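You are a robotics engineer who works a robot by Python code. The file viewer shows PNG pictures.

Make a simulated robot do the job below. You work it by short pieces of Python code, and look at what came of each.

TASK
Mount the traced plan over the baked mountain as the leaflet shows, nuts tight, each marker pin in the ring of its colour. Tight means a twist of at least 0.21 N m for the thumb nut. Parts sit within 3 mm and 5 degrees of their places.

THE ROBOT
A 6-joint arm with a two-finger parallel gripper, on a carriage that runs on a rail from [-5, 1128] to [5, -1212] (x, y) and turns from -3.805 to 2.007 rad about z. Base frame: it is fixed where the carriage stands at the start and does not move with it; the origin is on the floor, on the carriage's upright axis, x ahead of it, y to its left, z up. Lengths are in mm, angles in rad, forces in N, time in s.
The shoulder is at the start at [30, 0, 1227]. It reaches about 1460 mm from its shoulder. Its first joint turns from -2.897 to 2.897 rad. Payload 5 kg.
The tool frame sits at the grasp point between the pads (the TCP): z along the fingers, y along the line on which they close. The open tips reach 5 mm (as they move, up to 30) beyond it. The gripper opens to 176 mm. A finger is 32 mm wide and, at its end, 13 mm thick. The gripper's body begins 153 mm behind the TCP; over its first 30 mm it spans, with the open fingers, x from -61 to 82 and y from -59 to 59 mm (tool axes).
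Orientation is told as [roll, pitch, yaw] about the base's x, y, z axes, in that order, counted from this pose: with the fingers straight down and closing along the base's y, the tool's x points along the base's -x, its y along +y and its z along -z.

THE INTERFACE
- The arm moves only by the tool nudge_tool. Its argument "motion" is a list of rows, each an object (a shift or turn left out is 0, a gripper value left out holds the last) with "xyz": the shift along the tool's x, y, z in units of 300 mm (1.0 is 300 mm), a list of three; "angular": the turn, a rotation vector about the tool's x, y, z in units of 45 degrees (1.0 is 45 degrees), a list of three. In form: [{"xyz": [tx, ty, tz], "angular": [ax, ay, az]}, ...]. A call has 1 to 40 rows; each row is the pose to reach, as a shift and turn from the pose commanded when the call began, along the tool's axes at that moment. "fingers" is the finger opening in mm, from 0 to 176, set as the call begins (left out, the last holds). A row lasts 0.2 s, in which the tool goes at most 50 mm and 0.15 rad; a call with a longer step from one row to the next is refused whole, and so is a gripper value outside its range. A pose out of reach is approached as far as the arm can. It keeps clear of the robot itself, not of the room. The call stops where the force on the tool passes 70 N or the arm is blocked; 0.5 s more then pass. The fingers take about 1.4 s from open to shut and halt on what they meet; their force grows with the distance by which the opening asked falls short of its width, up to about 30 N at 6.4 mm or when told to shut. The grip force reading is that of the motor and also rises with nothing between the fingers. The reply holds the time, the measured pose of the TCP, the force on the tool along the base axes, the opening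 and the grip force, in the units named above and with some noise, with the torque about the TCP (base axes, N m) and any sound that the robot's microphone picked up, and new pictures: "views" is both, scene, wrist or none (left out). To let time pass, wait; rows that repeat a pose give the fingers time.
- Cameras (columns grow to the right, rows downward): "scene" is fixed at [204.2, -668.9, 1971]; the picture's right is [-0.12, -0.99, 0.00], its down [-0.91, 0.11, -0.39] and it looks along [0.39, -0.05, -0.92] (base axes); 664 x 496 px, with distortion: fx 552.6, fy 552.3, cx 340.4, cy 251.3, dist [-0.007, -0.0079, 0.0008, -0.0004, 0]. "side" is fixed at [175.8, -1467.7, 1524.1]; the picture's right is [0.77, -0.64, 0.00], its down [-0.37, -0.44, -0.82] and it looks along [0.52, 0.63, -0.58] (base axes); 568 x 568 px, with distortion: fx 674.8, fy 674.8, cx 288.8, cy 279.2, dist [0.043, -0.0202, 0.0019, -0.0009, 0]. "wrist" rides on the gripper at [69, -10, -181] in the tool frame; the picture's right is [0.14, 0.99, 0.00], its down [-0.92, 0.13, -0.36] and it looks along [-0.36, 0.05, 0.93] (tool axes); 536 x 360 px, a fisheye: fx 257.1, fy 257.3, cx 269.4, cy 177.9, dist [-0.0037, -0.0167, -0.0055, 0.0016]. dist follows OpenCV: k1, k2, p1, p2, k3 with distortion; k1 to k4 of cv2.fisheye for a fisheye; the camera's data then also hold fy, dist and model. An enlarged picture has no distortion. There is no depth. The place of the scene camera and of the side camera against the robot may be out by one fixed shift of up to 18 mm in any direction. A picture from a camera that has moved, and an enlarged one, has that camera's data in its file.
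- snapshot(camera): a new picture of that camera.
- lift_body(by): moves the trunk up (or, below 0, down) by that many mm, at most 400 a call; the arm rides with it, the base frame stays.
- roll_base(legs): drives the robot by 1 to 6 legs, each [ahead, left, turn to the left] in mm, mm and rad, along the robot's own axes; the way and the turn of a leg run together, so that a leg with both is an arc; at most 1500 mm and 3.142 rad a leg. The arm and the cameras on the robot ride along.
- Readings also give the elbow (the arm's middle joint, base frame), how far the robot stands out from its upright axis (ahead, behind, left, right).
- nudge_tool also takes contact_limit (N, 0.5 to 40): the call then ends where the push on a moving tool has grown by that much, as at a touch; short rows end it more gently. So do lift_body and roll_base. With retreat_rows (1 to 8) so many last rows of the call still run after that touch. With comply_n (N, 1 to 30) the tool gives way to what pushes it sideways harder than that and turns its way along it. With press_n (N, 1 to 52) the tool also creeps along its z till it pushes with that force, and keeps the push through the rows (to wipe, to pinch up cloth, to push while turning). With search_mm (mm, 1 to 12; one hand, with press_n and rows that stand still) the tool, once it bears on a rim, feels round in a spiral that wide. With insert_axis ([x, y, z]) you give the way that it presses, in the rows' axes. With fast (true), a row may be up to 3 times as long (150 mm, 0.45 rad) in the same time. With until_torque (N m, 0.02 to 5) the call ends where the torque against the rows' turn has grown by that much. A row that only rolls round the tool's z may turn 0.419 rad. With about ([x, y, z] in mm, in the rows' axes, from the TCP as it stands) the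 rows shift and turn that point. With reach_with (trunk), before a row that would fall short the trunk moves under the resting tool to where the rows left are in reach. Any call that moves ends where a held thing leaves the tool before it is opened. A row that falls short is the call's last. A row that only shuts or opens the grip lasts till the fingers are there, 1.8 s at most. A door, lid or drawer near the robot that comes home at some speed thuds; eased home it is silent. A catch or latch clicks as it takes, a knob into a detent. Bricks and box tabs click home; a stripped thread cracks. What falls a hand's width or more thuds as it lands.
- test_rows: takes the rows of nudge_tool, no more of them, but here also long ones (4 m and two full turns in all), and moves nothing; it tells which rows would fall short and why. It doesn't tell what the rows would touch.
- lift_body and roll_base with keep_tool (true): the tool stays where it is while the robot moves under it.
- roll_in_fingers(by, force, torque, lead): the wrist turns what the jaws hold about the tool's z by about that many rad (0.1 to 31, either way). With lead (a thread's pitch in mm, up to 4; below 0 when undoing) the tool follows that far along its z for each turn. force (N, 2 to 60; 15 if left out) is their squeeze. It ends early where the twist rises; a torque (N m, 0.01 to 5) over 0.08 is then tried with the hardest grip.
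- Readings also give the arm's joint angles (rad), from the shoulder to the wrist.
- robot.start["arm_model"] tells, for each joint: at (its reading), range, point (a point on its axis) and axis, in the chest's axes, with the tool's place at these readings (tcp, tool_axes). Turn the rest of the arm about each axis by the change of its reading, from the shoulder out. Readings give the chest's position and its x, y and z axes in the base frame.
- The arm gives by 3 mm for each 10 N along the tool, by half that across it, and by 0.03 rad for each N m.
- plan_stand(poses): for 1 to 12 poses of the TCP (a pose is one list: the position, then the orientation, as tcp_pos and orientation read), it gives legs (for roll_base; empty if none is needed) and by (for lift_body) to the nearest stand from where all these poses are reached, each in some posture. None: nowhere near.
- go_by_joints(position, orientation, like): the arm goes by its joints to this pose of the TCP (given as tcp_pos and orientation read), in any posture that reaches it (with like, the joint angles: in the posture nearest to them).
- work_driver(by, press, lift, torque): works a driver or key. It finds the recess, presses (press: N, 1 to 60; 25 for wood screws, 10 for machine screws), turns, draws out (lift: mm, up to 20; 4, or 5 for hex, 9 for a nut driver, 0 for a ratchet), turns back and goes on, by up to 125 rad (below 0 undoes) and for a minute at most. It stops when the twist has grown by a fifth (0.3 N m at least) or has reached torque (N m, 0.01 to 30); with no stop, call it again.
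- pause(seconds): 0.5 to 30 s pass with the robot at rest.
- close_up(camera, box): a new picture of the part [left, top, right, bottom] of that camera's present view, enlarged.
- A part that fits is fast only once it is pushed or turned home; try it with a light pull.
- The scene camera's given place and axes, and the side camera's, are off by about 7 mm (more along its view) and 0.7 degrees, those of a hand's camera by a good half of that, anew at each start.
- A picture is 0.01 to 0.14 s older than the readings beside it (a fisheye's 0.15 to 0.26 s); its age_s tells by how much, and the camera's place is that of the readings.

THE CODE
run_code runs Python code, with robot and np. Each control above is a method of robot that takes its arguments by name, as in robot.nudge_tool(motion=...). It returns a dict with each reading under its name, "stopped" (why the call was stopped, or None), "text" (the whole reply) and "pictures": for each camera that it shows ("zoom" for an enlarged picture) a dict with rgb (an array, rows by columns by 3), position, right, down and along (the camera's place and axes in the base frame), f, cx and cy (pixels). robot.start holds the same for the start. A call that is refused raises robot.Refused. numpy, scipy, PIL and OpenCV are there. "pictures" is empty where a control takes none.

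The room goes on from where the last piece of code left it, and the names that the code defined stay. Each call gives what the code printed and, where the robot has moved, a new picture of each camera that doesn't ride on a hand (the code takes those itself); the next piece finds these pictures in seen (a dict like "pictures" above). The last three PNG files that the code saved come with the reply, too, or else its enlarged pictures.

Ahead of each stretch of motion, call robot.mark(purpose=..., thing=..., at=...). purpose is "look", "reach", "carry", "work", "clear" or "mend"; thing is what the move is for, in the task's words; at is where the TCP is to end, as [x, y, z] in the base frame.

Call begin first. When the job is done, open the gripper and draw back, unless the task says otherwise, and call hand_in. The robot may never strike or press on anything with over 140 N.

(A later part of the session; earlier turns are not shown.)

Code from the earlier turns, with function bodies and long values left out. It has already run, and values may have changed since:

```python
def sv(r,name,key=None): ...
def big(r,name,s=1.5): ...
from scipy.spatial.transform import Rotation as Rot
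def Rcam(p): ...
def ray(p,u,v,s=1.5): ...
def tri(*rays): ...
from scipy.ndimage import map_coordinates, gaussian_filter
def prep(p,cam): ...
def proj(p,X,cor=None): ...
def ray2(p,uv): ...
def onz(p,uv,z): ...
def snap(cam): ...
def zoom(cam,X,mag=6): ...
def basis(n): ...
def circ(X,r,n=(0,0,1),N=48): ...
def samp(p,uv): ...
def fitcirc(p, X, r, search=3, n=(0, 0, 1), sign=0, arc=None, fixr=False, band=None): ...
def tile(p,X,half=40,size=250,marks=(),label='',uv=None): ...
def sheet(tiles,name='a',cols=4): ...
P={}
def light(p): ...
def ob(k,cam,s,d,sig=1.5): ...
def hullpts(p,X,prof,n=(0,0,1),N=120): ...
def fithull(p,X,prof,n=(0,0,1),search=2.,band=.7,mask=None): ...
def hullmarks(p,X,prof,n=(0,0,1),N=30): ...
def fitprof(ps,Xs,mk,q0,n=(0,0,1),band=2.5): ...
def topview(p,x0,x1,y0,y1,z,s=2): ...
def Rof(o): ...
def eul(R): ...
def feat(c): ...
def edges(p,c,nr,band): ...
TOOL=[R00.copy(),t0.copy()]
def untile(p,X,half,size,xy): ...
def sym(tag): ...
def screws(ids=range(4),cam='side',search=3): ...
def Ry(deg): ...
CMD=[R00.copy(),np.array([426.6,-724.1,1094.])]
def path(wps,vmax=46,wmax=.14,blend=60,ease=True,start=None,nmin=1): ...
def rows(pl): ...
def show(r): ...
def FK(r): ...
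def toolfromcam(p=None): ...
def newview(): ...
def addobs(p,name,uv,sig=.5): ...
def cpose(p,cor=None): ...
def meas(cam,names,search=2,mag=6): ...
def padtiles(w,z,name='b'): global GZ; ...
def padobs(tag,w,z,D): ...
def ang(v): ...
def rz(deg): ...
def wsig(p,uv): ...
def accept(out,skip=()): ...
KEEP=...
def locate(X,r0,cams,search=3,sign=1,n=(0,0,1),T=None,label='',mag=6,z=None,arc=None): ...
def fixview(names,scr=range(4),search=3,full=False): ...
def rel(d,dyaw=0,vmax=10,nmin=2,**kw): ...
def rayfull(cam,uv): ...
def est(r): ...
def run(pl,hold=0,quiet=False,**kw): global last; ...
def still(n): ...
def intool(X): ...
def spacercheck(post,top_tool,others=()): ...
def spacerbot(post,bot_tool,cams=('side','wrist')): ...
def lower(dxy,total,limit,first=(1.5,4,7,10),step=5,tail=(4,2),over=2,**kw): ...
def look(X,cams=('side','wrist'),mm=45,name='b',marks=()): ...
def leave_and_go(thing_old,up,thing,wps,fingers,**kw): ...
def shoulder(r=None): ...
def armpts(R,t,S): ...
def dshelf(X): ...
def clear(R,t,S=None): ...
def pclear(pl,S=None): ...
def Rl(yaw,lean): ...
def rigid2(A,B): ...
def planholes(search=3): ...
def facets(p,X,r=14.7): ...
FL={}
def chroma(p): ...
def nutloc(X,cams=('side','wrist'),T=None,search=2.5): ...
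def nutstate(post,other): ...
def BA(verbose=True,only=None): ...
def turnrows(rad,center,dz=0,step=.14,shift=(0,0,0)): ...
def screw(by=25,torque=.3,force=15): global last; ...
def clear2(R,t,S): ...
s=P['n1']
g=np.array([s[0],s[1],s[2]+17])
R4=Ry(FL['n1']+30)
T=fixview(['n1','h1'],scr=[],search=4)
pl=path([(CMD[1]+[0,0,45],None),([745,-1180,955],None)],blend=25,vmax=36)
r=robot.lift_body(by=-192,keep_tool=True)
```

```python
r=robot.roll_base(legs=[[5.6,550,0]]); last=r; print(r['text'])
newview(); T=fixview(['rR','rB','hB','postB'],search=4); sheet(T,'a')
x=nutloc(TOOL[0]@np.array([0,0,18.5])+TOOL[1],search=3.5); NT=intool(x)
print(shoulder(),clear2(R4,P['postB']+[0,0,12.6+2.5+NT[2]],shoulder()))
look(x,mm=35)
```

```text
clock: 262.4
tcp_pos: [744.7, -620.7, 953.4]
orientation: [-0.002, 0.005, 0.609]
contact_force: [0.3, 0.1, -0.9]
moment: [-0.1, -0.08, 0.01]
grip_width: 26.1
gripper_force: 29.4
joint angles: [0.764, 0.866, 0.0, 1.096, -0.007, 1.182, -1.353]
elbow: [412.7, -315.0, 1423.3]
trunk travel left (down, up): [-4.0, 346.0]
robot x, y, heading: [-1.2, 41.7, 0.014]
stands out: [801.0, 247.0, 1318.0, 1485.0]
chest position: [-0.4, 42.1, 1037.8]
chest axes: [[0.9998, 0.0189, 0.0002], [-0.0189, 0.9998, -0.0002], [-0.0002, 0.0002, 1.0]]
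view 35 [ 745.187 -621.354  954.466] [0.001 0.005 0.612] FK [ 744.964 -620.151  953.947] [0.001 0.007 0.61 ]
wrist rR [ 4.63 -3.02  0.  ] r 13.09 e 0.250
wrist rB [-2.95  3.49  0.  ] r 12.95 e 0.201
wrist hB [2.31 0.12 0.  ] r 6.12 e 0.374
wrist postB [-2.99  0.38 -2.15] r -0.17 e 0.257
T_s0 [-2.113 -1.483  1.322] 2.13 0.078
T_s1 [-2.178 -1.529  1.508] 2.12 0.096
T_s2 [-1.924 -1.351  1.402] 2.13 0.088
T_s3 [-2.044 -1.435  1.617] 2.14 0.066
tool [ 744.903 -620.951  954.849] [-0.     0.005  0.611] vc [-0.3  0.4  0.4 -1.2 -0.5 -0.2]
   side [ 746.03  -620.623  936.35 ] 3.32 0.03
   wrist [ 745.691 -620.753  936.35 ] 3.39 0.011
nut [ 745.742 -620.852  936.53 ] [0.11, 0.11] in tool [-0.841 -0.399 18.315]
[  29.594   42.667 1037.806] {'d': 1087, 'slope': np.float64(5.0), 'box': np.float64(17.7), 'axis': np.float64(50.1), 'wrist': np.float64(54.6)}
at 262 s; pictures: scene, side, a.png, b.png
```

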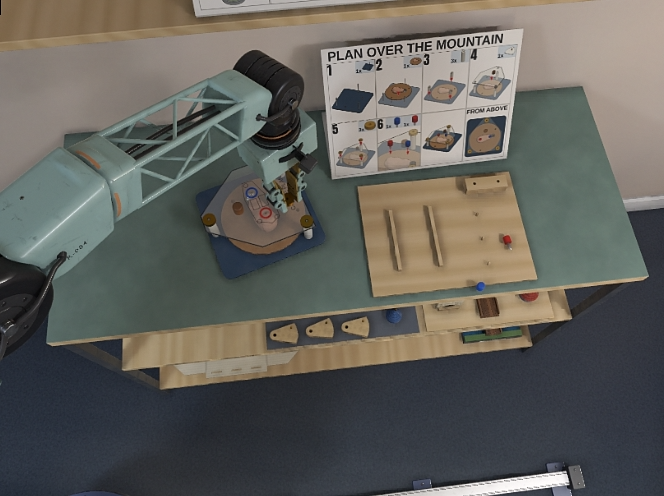

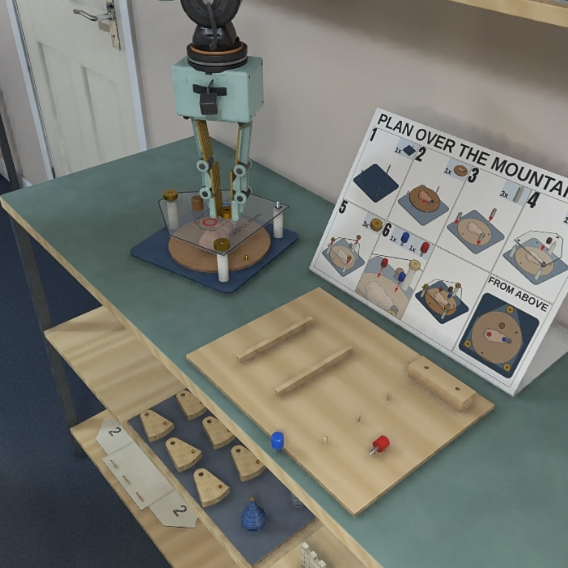

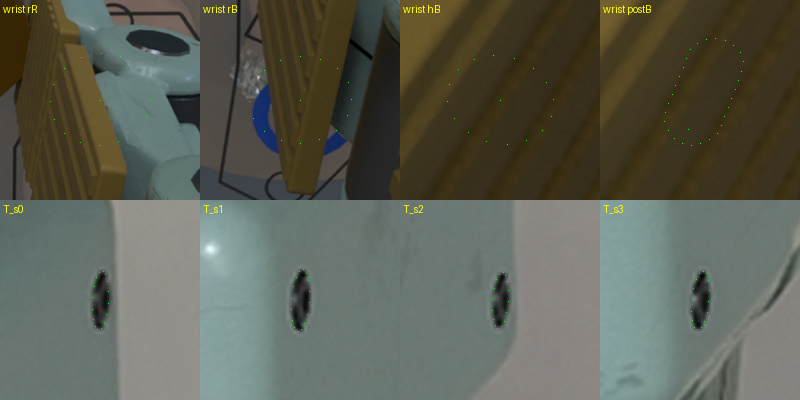

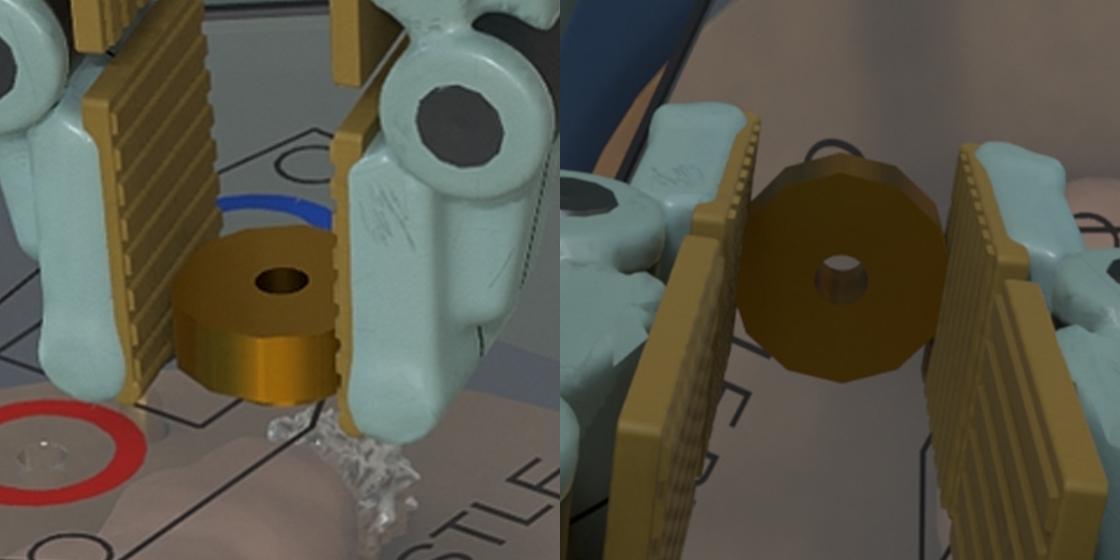

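```python
CMD[:]=[Rof([0,.004,.611]),TOOL[1].copy()]
A=P['postB']+[0,0,12.6+3.3]-R4@NT; print(A)
pl=path([([772,-618,A[2]],R4),([832,-611,A[2]],None)],vmax=9,blend=8,ease=False); print(robot.test_rows(motion=rows(pl+[(R4,A)]))['text'])
r=run(pl,contact_limit=5); print(r['chest position'],r['elbow'])
newview(); T=fixview(['rR','rB'],search=4); x=nutloc(TOOL[0]@NT+TOOL[1]); print(x-P['postB'],clear2(TOOL[0],TOOL[1],shoulder()))
look(x+[15,0,-10],mm=50)
```

```text
[ 869.051 -606.624  937.206]
every row is in reach
t 266.6 stop None tcp [833.3, -611.1, 935.8] ori [-0.002, 0.0, 0.601] F [0.3, -0.3, -0.5] M [0.01, 0.03, -0.02] w 26.1 29.3
   cmd [ 832.    -611.     937.206] [0.    0.    0.602] err [ 0.779  0.127 -1.679] j [0.702, 0.997, 0.0, 0.846, 0.0, 1.299, -1.283] {}
[-0.6, 42.0, 1036.6] [471.6, -318.1, 1350.5]
view 36 [ 832.221 -611.208  937.081] [ 0.    -0.001  0.601] FK [ 832.257 -610.646  935.254] [0.  0.  0.6]
wrist rR [0.86 1.48 0.  ] r 13.50 e 0.044
wrist rB [0.86 1.47 0.  ] r 13.53 e 0.047
T_s0 [ 2.147  1.472 -0.662] 2.2 0.118
T_s1 [ 2.034  1.395 -0.673] 2.18 0.082
T_s2 [ 1.948  1.335 -0.699] 2.19 0.11
T_s3 [ 2.117  1.451 -0.838] 2.14 0.099
tool [ 831.727 -612.553  937.478] [0.    0.    0.602] vc [-0.5 -1.3  0.4 -0.7  1.   1.3]
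   side [ 833.242 -612.346  919.163] 3.33 0.03
   wrist [ 832.492 -612.428  919.163] 3.38 0.02
nut [ 832.647 -612.658  919.462] [0.28, 0.28] in tool [-0.7   -0.609 18.016]
[-37.373  -6.252  16.54 ] {'d': 1062, 'slope': np.float64(9.8), 'box': np.float64(19.7), 'axis': np.float64(52.3), 'wrist': np.float64(53.5)}
at 267 s; pictures: scene, side, b.png
```

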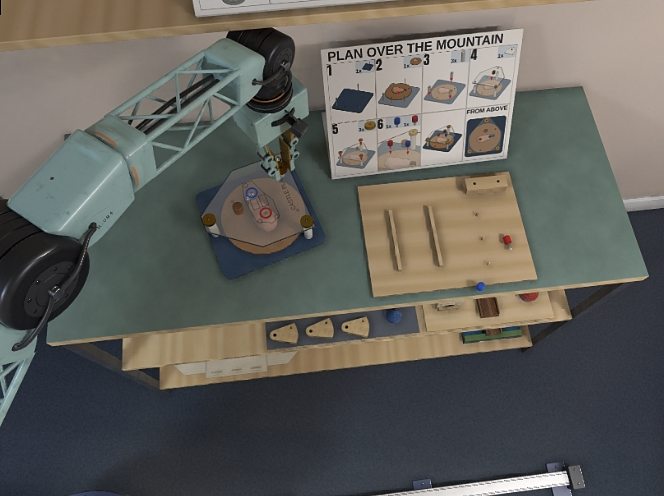

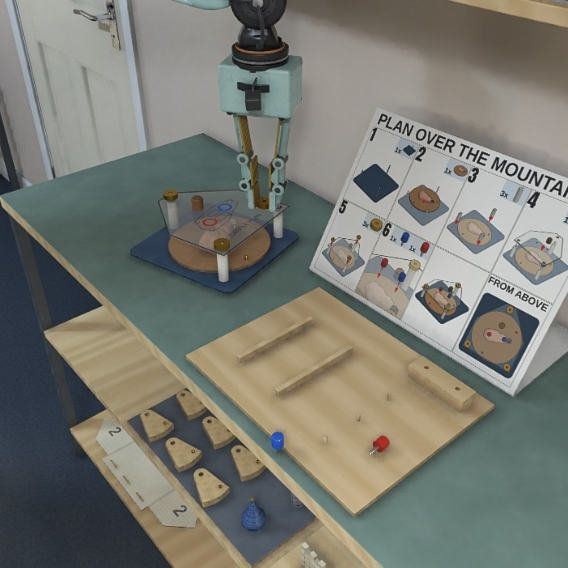

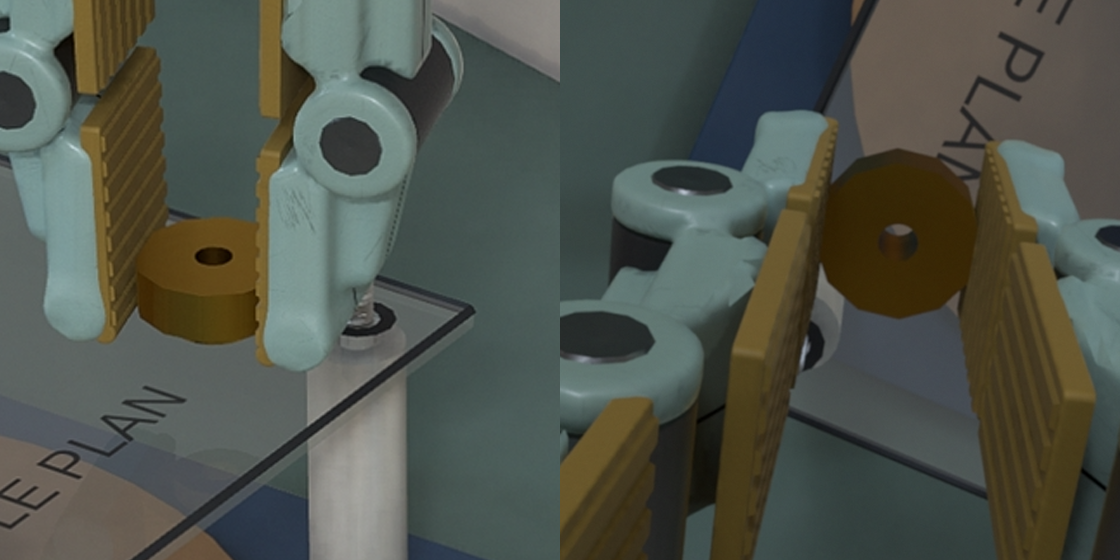

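```python
r=rel([37.2,5.8,-.5],vmax=7,contact_limit=5,hold=1); print(r['chest position'],r['elbow'])
x=nutstate('postB',['rR','rB']); print(clear2(TOOL[0],TOOL[1],shoulder()))
look(P['postB']+[0,0,8],mm=35,marks=[P['postB'],x,circ(P['postB']-[0,0,16],9)])
```

```text
stopped in row 6: the force on the tool changed by as much as was asked; the commanded pose now lies on the row's line, as far along as the tool got
t 268.6 stop stopped in row 6: the force on the tool changed by as much as was asked; the commanded pose now lies on the row's line, as far along as the tool got tcp [858.7, -608.0, 932.7] ori [0.002, 0.001, 0.602] F [2.2, -1.6, 7.0] M [-0.09, -0.11, -0.04] w 26.1 29.3
   cmd [ 859.323 -606.74   936.839] [0.    0.    0.602] err [ 0.019 -0.429 -3.527] j [0.682, 1.042, 0.0, 0.747, 0.0, 1.353, -1.265] {}
[0.3, 40.3, 1037.6] [486.2, -319.9, 1325.8]
view 37 [ 860.01  -607.962  934.625] [0.003 0.    0.603] FK [ 859.986 -606.338  933.925] [0.002 0.    0.602]
wrist rR [-1.    0.16  0.  ] r 13.52 e 0.043
wrist rB [-0.91  0.49  0.  ] r 13.56 e 0.046
T_s0 [-0.12  -0.079 -1.016] 2.21 0.125
T_s1 [-0.3   -0.203 -0.902] 2.15 0.103
T_s2 [-0.373 -0.254 -0.82 ] 2.18 0.097
T_s3 [-0.232 -0.156 -0.982] 2.19 0.13
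tool [ 860.432 -607.816  933.588] [ 0.002 -0.001  0.602] vc [ 0.4  0.1 -1.  -0.2 -1.3 -0.9]
   side [ 861.091 -607.391  915.272] 3.41 0.11
   wrist [ 861.124 -607.63   915.272] 3.4 0.025
nut [ 861.018 -607.616  915.401] [0.08, 0.08] in tool [-0.581 -0.209 18.187]
nut-post [-8.958 -1.202 12.41 ]
{'d': 1079, 'slope': np.float64(6.9), 'box': np.float64(19.7), 'axis': np.float64(52.4), 'wrist': np.float64(57.4)}
at 269 s; hardest press of base, trunk or arm so far: 49 N; pictures: scene, side, b.png
```

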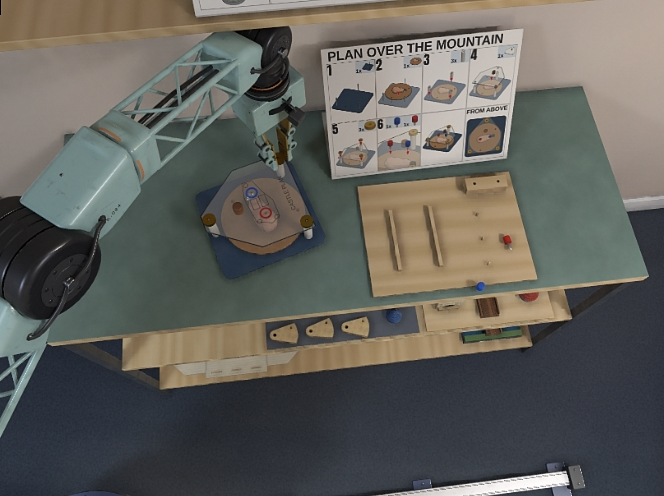

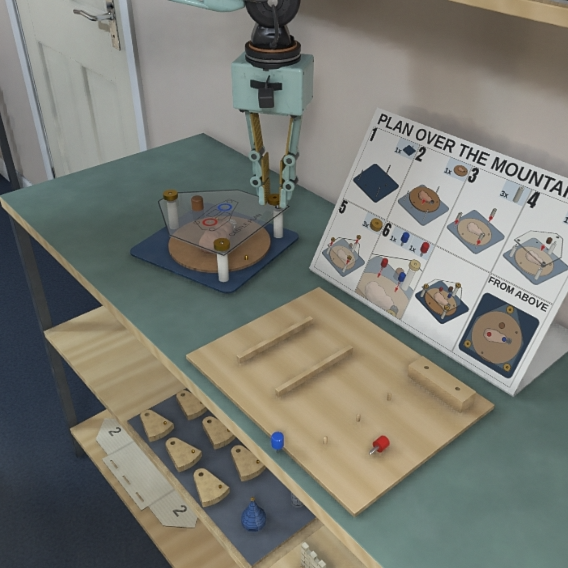

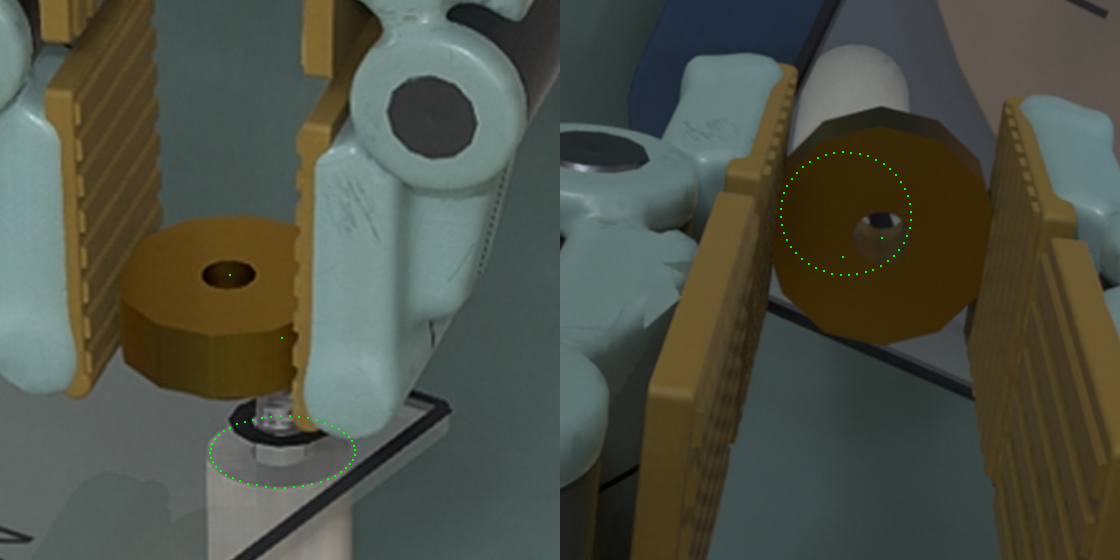

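```python
c=CMD[1].copy()
robot.mark(purpose='mend',thing='thumb nut',at=[830,-617,934])
r=run([(CMD[0],c+d) for d in([-4,-2,-3],[-14,-6,-3.3],[-24,-9,-3],[-30,-10,-3])])
robot.mark(purpose='mend',thing='thumb nut',at=[830,-584,934])
r=robot.roll_base(legs=[[.5,33,0]],keep_tool=True); last=r; print(r['text'])
x=nutstate('postB',['rR','rB'])
def leanR(a): return Rot.from_euler('y',-a,degrees=True).as_matrix()@R4
NB=np.array([-.65,-.3,30.7])
for a,h in[(8,3),(8,0),(6,-2.5),(4,-5),(2,-7),(0,-8)]:
    R=leanR(a); t=P['postB']+[0,0,h]-R@NB; print(a,h,t-333*R[:,2],clear2(R,t,shoulder()))
look(P['postB']+[-20,0,0],mm=60)
```

```text
t 269.9 stop None tcp [827.9, -617.6, 933.6] ori [0.001, 0.003, 0.602] F [0.2, 0.1, -1.2] M [-0.01, 0.01, -0.01] w 26.1 29.4
   cmd [ 829.323 -616.74   933.839] [0.    0.    0.602] err [-0.599 -0.597 -1.115] j [0.707, 1.0, 0.0, 0.846, -0.002, 1.297, -1.29] {}
clock: 271.3
tcp_pos: [828.5, -617.6, 932.2]
orientation: [0.002, 0.0, 0.6]
contact_force: [0.3, -0.9, 0.3]
moment: [0.02, -0.02, 0.0]
grip_width: 26.1
gripper_force: 29.8
joint angles: [0.731, 1.056, 0.0, 0.719, -0.002, 1.368, -1.312]
elbow: [475.2, -310.9, 1319.1]
trunk travel left (down, up): [-4.0, 346.0]
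robot x, y, heading: [-3.8, 76.7, 0.019]
stands out: [882.0, 247.0, 1286.0, 1517.0]
chest position: [-1.4, 74.2, 1037.2]
chest axes: [[0.9998, 0.019, 0.0], [-0.019, 0.9998, 0.0001], [0.0, -0.0001, 1.0]]
hardest press of base, trunk or arm so far: 49 N
view 38 [ 829.274 -618.488  933.08 ] [0.004 0.001 0.602] FK [ 828.272 -616.185  933.508] [0.001 0.002 0.6  ]
wrist rR [-0.36 -1.59  0.  ] r 13.49 e 0.042
wrist rB [-0.38 -1.71  0.  ] r 13.49 e 0.044
T_s0 [-3.48  -2.406  2.813] 2.23 0.17
T_s1 [-3.93  -2.715  2.682] 2.16 0.086
T_s2 [-3.97  -2.744  2.887] 2.21 0.083
T_s3 [-3.803 -2.629  2.983] 2.15 0.082
tool [ 829.445 -617.193  933.738] [0.002 0.    0.602] vc [ 0.2  1.3  0.7 -1.  -1.5 -0.6]
   side [ 829.995 -617.261  915.422] 3.42 0.091
   wrist [ 829.913 -617.19   915.422] 3.41 0.028
nut [ 829.962 -617.215  915.406] [0.05, 0.05] in tool [-0.417 -0.351 18.331]
nut-post [-39.981 -10.757  12.424]
8 3 [ 818.628 -606.58  1266.045] {'d': 1068, 'slope': np.float64(9.0), 'box': np.float64(27.9), 'axis': np.float64(59.5), 'wrist': np.float64(59.5)}
8 0 [ 818.628 -606.58  1263.045] {'d': 1067, 'slope': np.float64(9.3), 'box': np.float64(30.5), 'axis': np.float64(62.4), 'wrist': np.float64(62.4)}
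6 -2.5 [ 831.225 -606.58  1262.117] {'d': 1077, 'slope': np.float64(7.6), 'box': np.float64(29.2), 'axis': np.float64(61.1), 'wrist': np.float64(61.9)}
4 -5 [ 843.87  -606.58  1260.748] {'d': 1086, 'slope': np.float64(5.7), 'box': np.float64(29.6), 'axis': np.float64(61.2), 'wrist': np.float64(63.3)}
2 -7 [ 856.546 -606.58  1259.437] {'d': 1095, 'slope': np.float64(3.6), 'box': np.float64(31.2), 'axis': np.float64(62.4), 'wrist': np.float64(64.6)}
0 -8 [ 869.238 -606.58  1258.683] {'d': 1105, 'slope': np.float64(0.9), 'box': np.float64(34.1), 'axis': np.float64(64.5), 'wrist': np.float64(65.3)}
at 271 s; hardest press of base, trunk or arm so far: 49 N; pictures: scene, side, b.png
```

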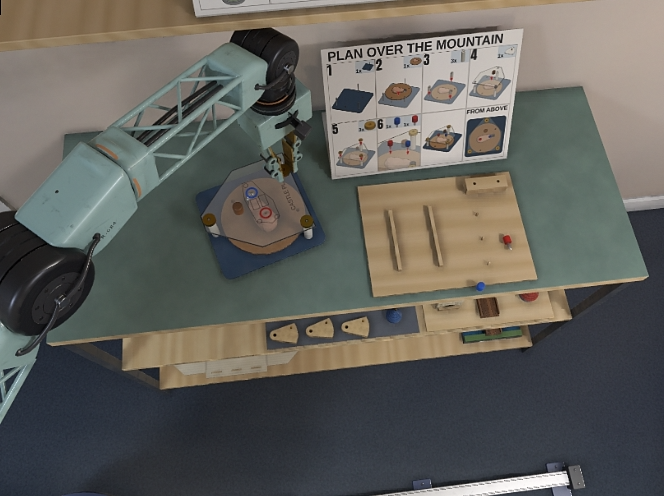

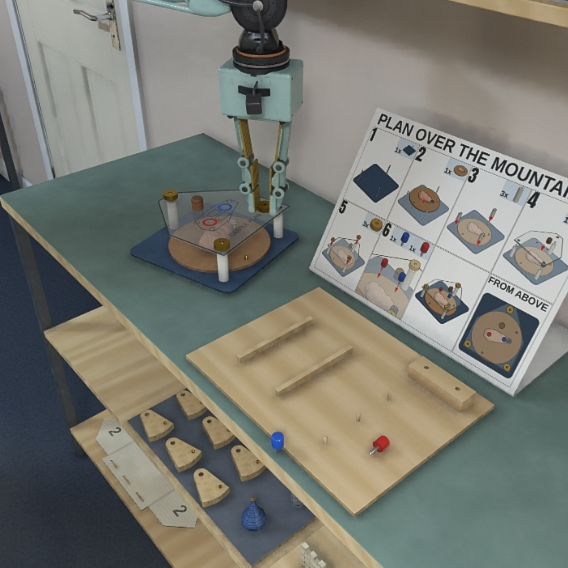

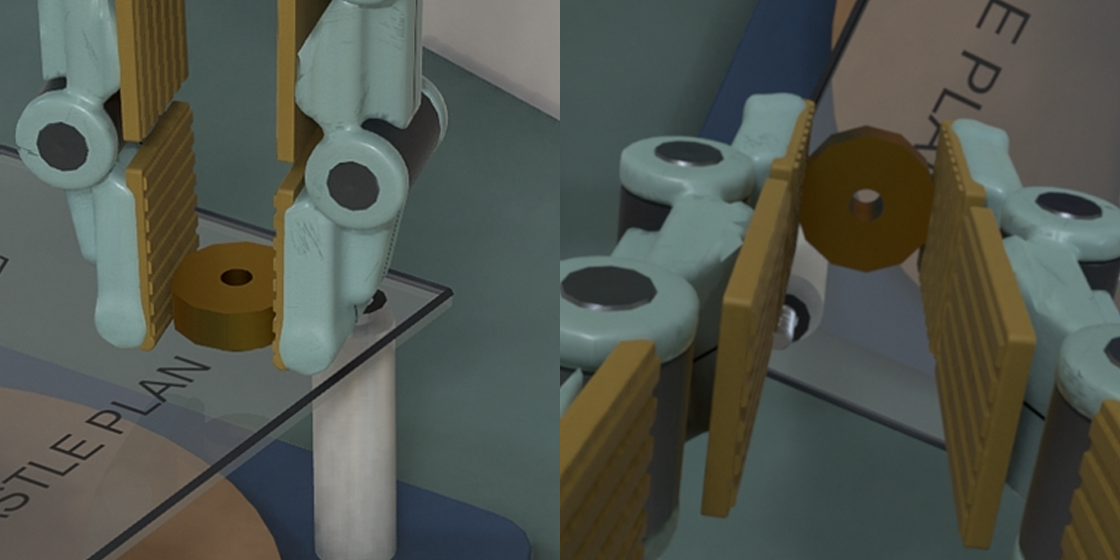

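```python
CMD[:]=[Rof([.001,0,.602]),TOOL[1].copy()]
NB=np.array([-.55,-.3,30.8])
def nutpose(a,X): R=leanR(a); return (np.array(X)-R@NB,R)
robot.mark(purpose='carry',thing='thumb nut',at=[float(P['postB'][0]),float(P['postB'][1]),926])
pl=path([nutpose(4,P['postB']+[-22,-6,3.5]),nutpose(8,P['postB']+[0,0,3.5])],vmax=7,wmax=.03,blend=3,ease=False)
print([clear2(R,t,shoulder())['axis'] for R,t in pl])
r=run(pl,contact_limit=4,hold=1); print(r['chest position'])
def nutloc(X,cams=('side','wrist'),T=None,search=2.5):
    rs=[]; n=-TOOL[0][:,2]
    for c in cams:
        p=zoom(c,X)
        c_=gaussian_filter(p['rgb'].astype(np.float32),(.8,.8,0)); q=dict(p); q['sm']=np.repeat((c_[...,:1]-c_[...,2:]),3,-1)
        Y,r,e=fitcirc(q,X,3.28,search,n=n,sign=1,band=.6); print('  ',c,Y,round(r,2),round(e,3)); rs.append(ray2(p,proj(p,Y)))
        if T is not None: T.append(tile(p,Y,8*p['f']/np.linalg.norm(Y-p['t0']),300,[circ(Y,r,n,N=24)]))
    Y,e=tri(*rs); print('nut',Y,e,'in tool',intool(Y)); return Y
x=nutstate('postB',['rR','rB']); xb=x+12.55*TOOL[0][:,2]; print('bottom-post',xb-P['postB'],TOOL[0]@NB+TOOL[1]-P['postB'])
look(P['postB']+[0,0,8],mm=35,marks=[P['postB'],x,circ(P['postB']-[0,0,16],9)])
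```

```text
[np.float64(56.3), np.float64(55.7), np.float64(55.8), np.float64(56.7), np.float64(57.7), np.float64(58.9)]
t 273.5 stop None tcp [865.4, -608.0, 935.8] ori [-0.078, -0.116, 0.606] F [-0.3, -0.5, -0.3] M [0.02, 0.0, 0.01] w 26.1 30.2
   cmd [ 865.04  -606.523  936.896] [-0.079 -0.115  0.607] err [ 0.003 -0.441 -1.131] j [0.731, 1.018, 0.0, 0.806, 0.099, 1.215, -1.344] {}
[-1.3, 74.2, 1037.1]
view 39 [ 865.303 -607.9    937.396] [-0.077 -0.119  0.607] FK [ 864.686 -605.928  935.732] [-0.077 -0.116  0.607]
wrist rR [-0.01 -0.48  0.  ] r 13.52 e 0.040
wrist rB [ 0.01 -0.29  0.  ] r 13.55 e 0.043
T_s0 [-1.108 -0.712  0.465] 2.14 0.085
T_s1 [-1.249 -0.795  0.603] 2.12 0.083
T_s2 [-1.035 -0.659  0.505] 2.14 0.081
T_s3 [-1.309 -0.824  0.74 ] 2.11 0.078
tool [ 865.241 -607.593  937.405] [-0.077 -0.118  0.607] vc [-0.1  0.3  0.  -0.4 -0.3 -0.6]
   side [ 868.604 -607.396  919.384] 3.4 0.075
   wrist [ 868.344 -607.514  919.347] 3.41 0.017
nut [ 868.337 -607.601  919.535] [0.08, 0.08] in tool [-0.409 -0.374 18.128]
nut-post [-1.608 -1.126 16.533]
bottom-post [ 0.16  -1.079  4.108] [ 0.251 -0.938  3.999]
at 273 s; hardest press of base, trunk or arm so far: 49 N; pictures: scene, side, b.png
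```

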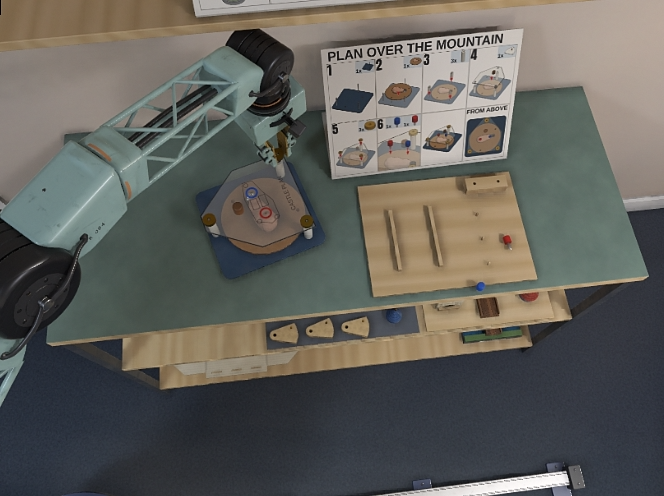

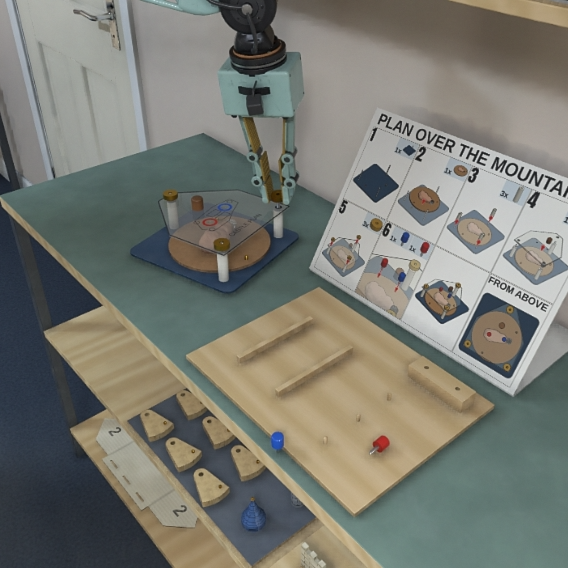

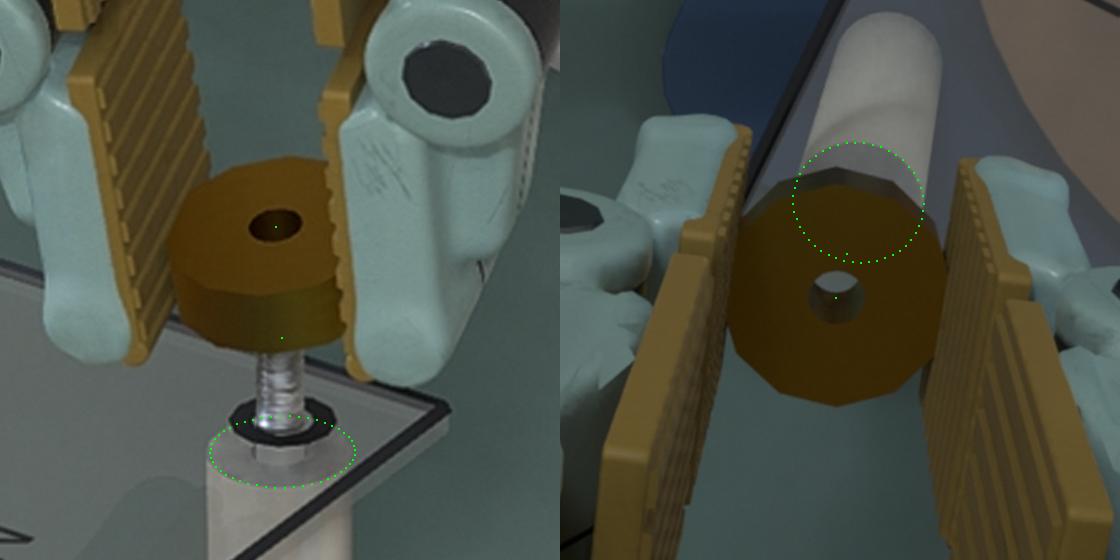

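```python
b0=CMD[1]+CMD[0]@NB+[0,.7,-4.05]   # commanded place of the nut's underside when it is level with the tip
seq=[(8,2),(7,.3),(6.3,-1.2),(5.5,-2.7),(4.5,-4),(3.4,-5.2),(2.2,-6.3),(1.1,-7.1),(0,-7.7),(0,-8.5)]
pl=[nutpose(a,b0+[0,0,h])[::-1] for a,h in seq]
print([float(clear2(R,t,shoulder())['axis']) for R,t in pl])
r=run(pl,contact_limit=5); print(r['chest position'])
x=nutstate('postB',['rR','rB']); print('bottom-post',x+12.55*TOOL[0][:,2]-P['postB'],clear2(TOOL[0],TOOL[1],shoulder()))
look(P['postB']+[0,0,4],mm=35)
```

```text
[60.9, 60.5, 60.7, 61.0, 61.0, 61.4, 62.1, 63.1, 64.6, 65.3]
stopped in row 10: the force on the tool changed by as much as was asked; the commanded pose now lies on the row's line, as far along as the tool got
t 276.1 stop stopped in row 10: the force on the tool changed by as much as was asked; the commanded pose now lies on the row's line, as far along as the tool got tcp [869.4, -605.7, 925.6] ori [0.0, 0.005, 0.603] F [0.8, 0.6, -0.8] M [0.05, -0.01, -0.01] w 26.1 30.2
   cmd [ 869.321 -605.823  924.826] [0.    0.    0.602] err [-1.194  0.191  0.   ] j [0.7, 1.133, 0.0, 0.564, -0.003, 1.445, -1.281] {}
[-1.3, 74.3, 1037.1]
view 40 [ 870.491 -605.751  926.043] [-0.001  0.002  0.601] FK [ 866.854 -605.564  924.053] [-0.     0.003  0.6  ]
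wrist rR [0.87 1.52 0.  ] r 13.53 e 0.044
wrist rB [1.21 1.57 0.  ] r 13.57 e 0.040
T_s0 [-3.995 -2.74   0.709] 2.23 0.117
T_s1 [-3.734 -2.561  0.674] 2.15 0.122
T_s2 [-3.842 -2.634  0.891] 2.2 0.116
T_s3 [-3.485 -2.39   0.667] 2.2 0.118
tool [ 869.318 -606.437  925.504] [-0.004  0.002  0.602] vc [-1.2 -0.7 -0.5 -2.1 -1.9  1.2]
   side [ 870.516 -605.512  907.185] 3.35 0.061
   wrist [ 870.215 -606.252  907.188] 3.32 0.018
nut [ 869.98  -606.332  907.727] [0.1, 0.1] in tool [-0.636 -0.226 17.776]
nut-post [-0.016  0.083  4.774]
bottom-post [-0.01   0.034 -7.776] {'d': 1104, 'slope': np.float64(1.2), 'box': np.float64(33.8), 'axis': np.float64(64.5), 'wrist': np.float64(65.5)}
at 276 s; hardest press of base, trunk or arm so far: 49 N; pictures: scene, side, b.png
```

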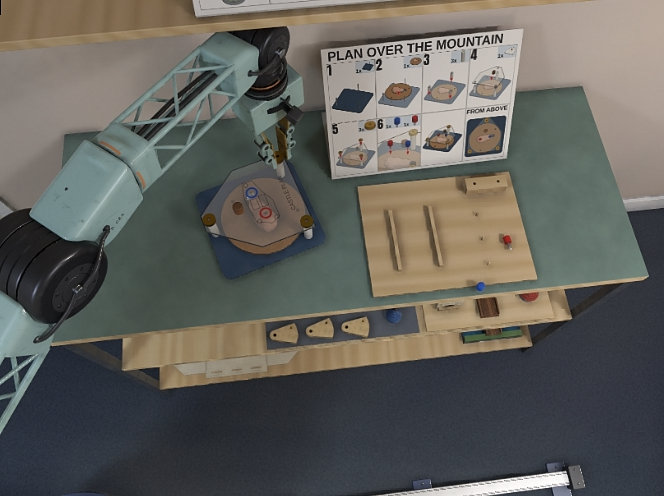

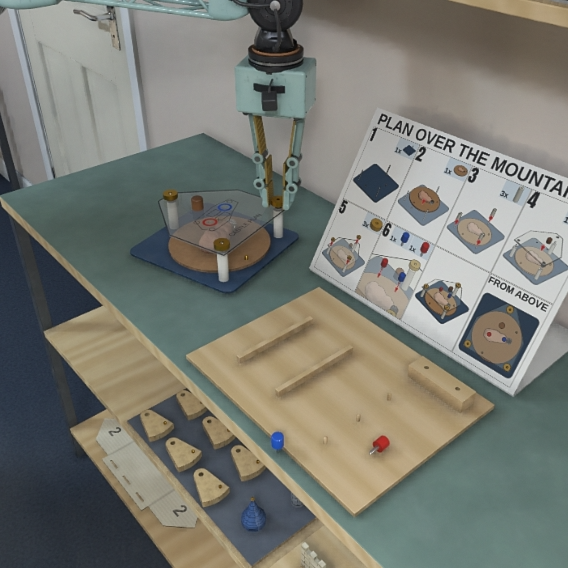

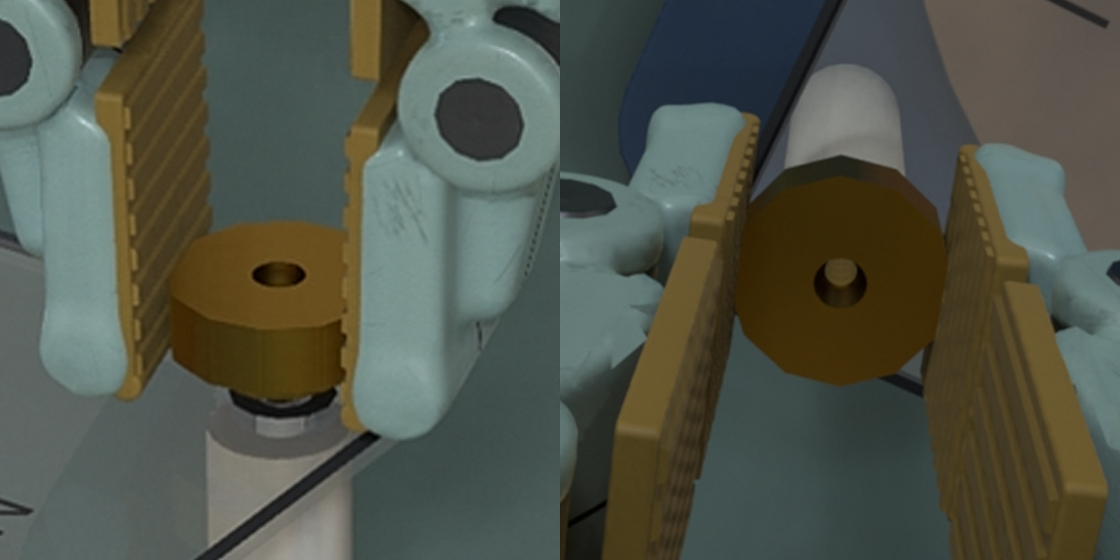

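```python
robot.mark(purpose='work',thing='thumb nut',at=[float(P['postB'][0]),float(P['postB'][1]),923])
r=screw(by=14); newview(); T=fixview(['rR','rB'],scr=[],search=3); look(P['postB'],mm=35)
print(locate(P['postB']+[0,0,2.5],3.3,['side','scene'],search=2))
```

```text
clock: 310.7
tcp_pos: [869.9, -606.2, 923.0]
orientation: [-0.006, -0.001, -0.835]
contact_force: [-0.6, 0.2, 0.6]
mean force: [0.13, -0.14, -0.27]
moment: [-0.04, -0.02, -0.02]
grip_width: 39.2
gripper_force: 0.1
joint angles: [0.696, 1.136, 0.0, 0.562, -0.007, 1.443, 0.159]
elbow: [503.3, -307.4, 1269.0]
trunk travel left (down, up): [-4.0, 346.0]
robot x, y, heading: [-3.8, 76.8, 0.019]
stands out: [929.0, 247.0, 1286.0, 1517.0]
chest position: [-1.4, 74.3, 1037.2]
chest axes: [[0.9998, 0.019, 0.0], [-0.019, 0.9998, 0.0], [0.0, 0.0, 1.0]]
hardest press of base, trunk or arm so far: 49 N
fingers rolled: 13.998
strokes: 6
view 41 [ 870.842 -606.806  922.399] [-0.007 -0.004 -0.835] FK [ 869.482 -603.878  922.019] [-0.007 -0.002 -0.835]
wrist rR [ 0.29 -0.27  0.  ] r 13.45 e 0.038
wrist rB [ 0.22 -0.25  0.  ] r 13.50 e 0.030
tool [ 870.66  -606.64   922.462] [-0.007 -0.004 -0.835] vc [-0.2  0.2  0.1  0.1  0.2 -0.2]
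    side [ 872.12 -608.13  905.47] r 2.78 e 0.133
    scene [ 869.81 -606.76  905.47] r 3.45 e 0.022
[ 869.809 -606.761  905.473]
at 311 s; hardest press of base, trunk or arm so far: 49 N; pictures: scene, side, b.png
```

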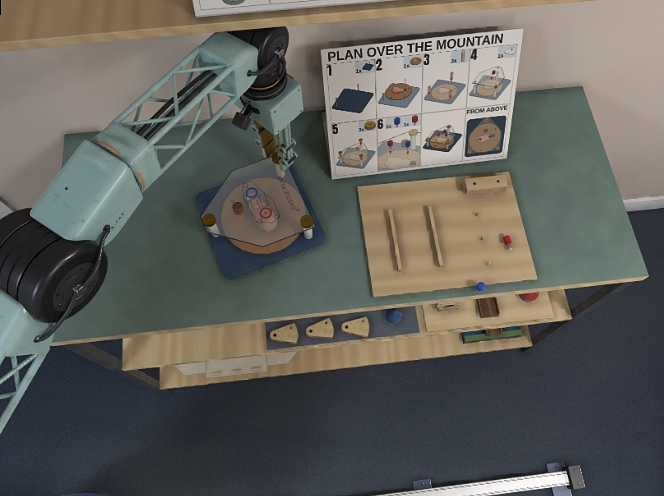

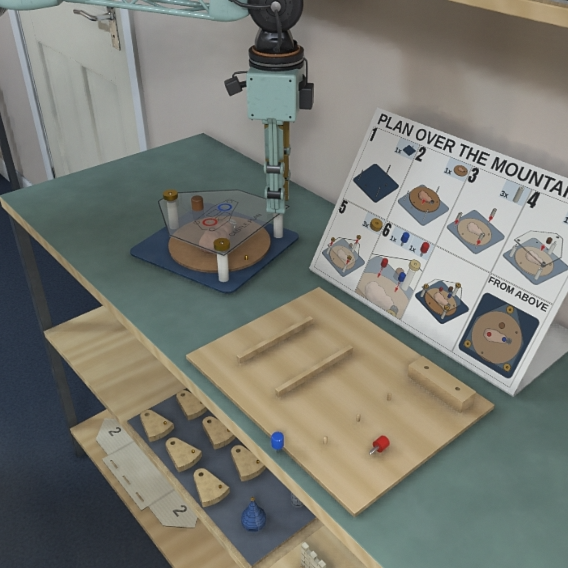

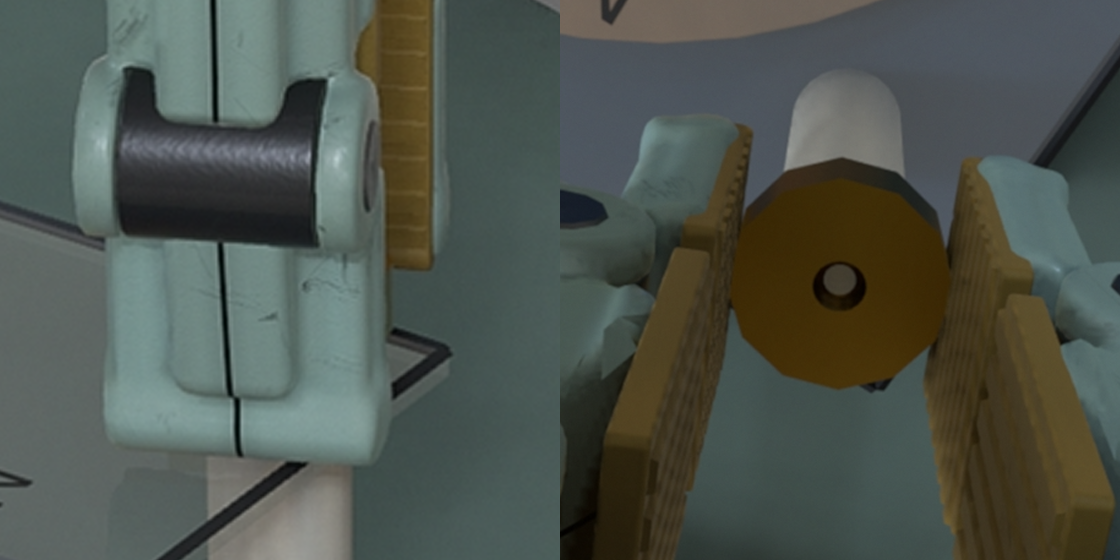

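```python
rel([0,0,3],nmin=1)
r=screw(by=17); newview(); look(P['postB'],mm=35)
print(locate(P['postB']+[0,0,.6],3.3,['side','scene'],search=1.5))
```

```text
t 311.2 stop None tcp [869.5, -605.6, 926.2] ori [-0.006, -0.001, -0.835] F [-0.6, -0.4, 0.2] M [-0.02, -0.02, 0.04] w 39.2 0.1
   cmd [ 869.691 -605.039  925.509] [ 0.     0.    -0.835] err [-0.266  0.312  0.861] j [0.696, 1.134, 0.0, 0.557, -0.007, 1.449, 0.159] {}
clock: 344.9
tcp_pos: [869.4, -605.6, 923.2]
orientation: [-0.003, -0.001, -2.24]
contact_force: [-0.4, 0.8, -0.7]
mean force: [0.42, 0.44, -0.2]
moment: [0.01, 0.02, -0.01]
grip_width: 40.2
gripper_force: 0.0
joint angles: [0.698, 1.141, 0.0, 0.548, -0.002, 1.457, 1.56]
elbow: [504.5, -311.4, 1269.1]
trunk travel left (down, up): [-4.0, 346.0]
robot x, y, heading: [-3.8, 76.8, 0.019]
stands out: [929.0, 247.0, 1286.0, 1517.0]
chest position: [-1.4, 74.3, 1037.2]
chest axes: [[0.9998, 0.0189, 0.0], [-0.0189, 0.9998, 0.0], [0.0, 0.0, 1.0]]
hardest press of base, trunk or arm so far: 49 N
fingers rolled: 11.519
strokes: 6
stopped: the twist at the wrist rose to the torque asked for
view 42 [ 870.431 -606.656  923.416] [-0.003 -0.004 -2.239] FK [ 868.785 -604.147  923.222] [-0.004 -0.002 -2.239]
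    side [ 870.05 -606.05  903.57] r 3.31 e 0.042
    scene [ 869.97 -606.48  903.57] r 3.33 e 0.038
 [ 869.73 -606.49  903.89] [0.03, 0.03]
[ 869.731 -606.493  903.892]
at 345 s; hardest press of base, trunk or arm so far: 49 N; pictures: scene, side, b.png
```

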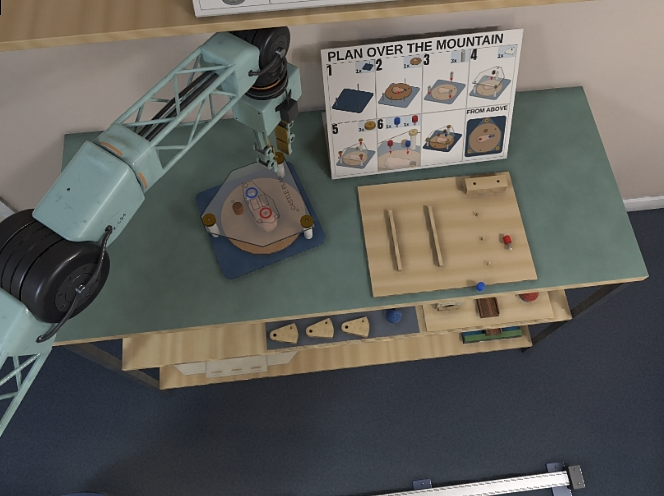

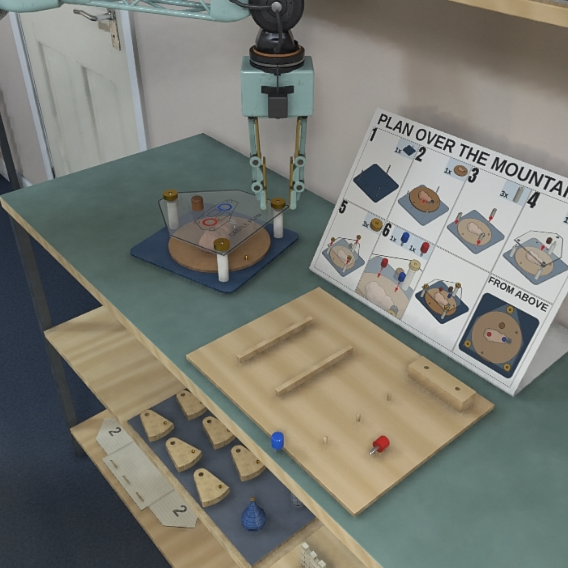

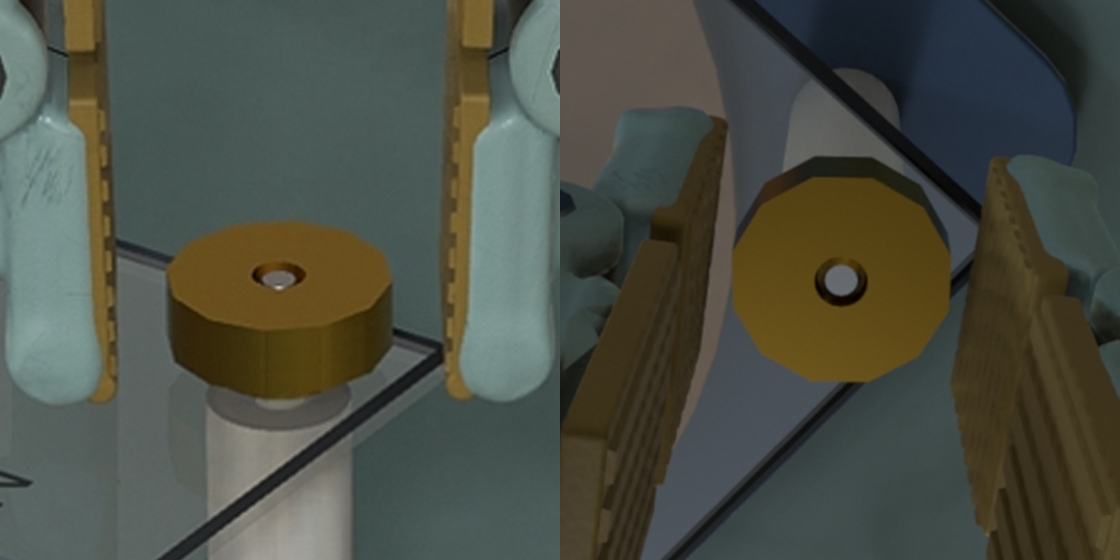

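```python
HEAD=[(6.6,0),(7.9,-1.4),(7.9,-16)]
pb=[zoom(c,[543,-1008,847]) for c in['side','scene']]
rs=[]
for p in pb:
    uv,X,dil,e=fithull(p,[542,-1008,855],HEAD,search=5); rs.append(ray2(p,uv)); print(dil,e)
BT,e=tri(*rs); print('blue top',BT,e)
print(fitprof(pb,[BT,BT],lambda q:[(q[0],0),(q[1],-q[2]),(q[1],-q[3])],np.array([6.6,7.9,1.4,16]),band=4))
pr=[zoom(c,[635,-1092,838]) for c in['side','scene']]+[KEEP['wrist','red']]
RC=np.array([635,-1092,838.]); HH=[25*p['f']/np.linalg.norm(RC-p['t0']) for p in pr]
sheet([tile(p,RC,h,500) for p,h in zip(pr,HH)],'a',3)
T=[tile(pb[0],BT-[0,0,16],100,400,[[BT-[0,0,k] for k in(0,16,30,32,34)]])]
for n in['rB','rR']:
    for c in['side','scene']:
        p=zoom(c,P[n]); T.append(tile(p,P[n],12*p['f']/np.linalg.norm(P[n]-p['t0']),400,[circ(P[n],3.25,N=8)]))
sheet(T,'b',3); print(P['rB'],P['rR'])
```

```text
-0.0011536793942305528 0.03315052118468809
-0.06842571611815229 0.07244163794637615
blue top [  541.002 -1009.367   852.708] [0.11, 0.11]
[ 7.492  7.865  0.983 15.289  0.471  2.309 -0.493  0.866]
[ 793.595 -542.97   891.283] [ 741.261 -570.498  891.11 ]
at 345 s; hardest press of base, trunk or arm so far: 49 N; pictures: a.png, b.png
```

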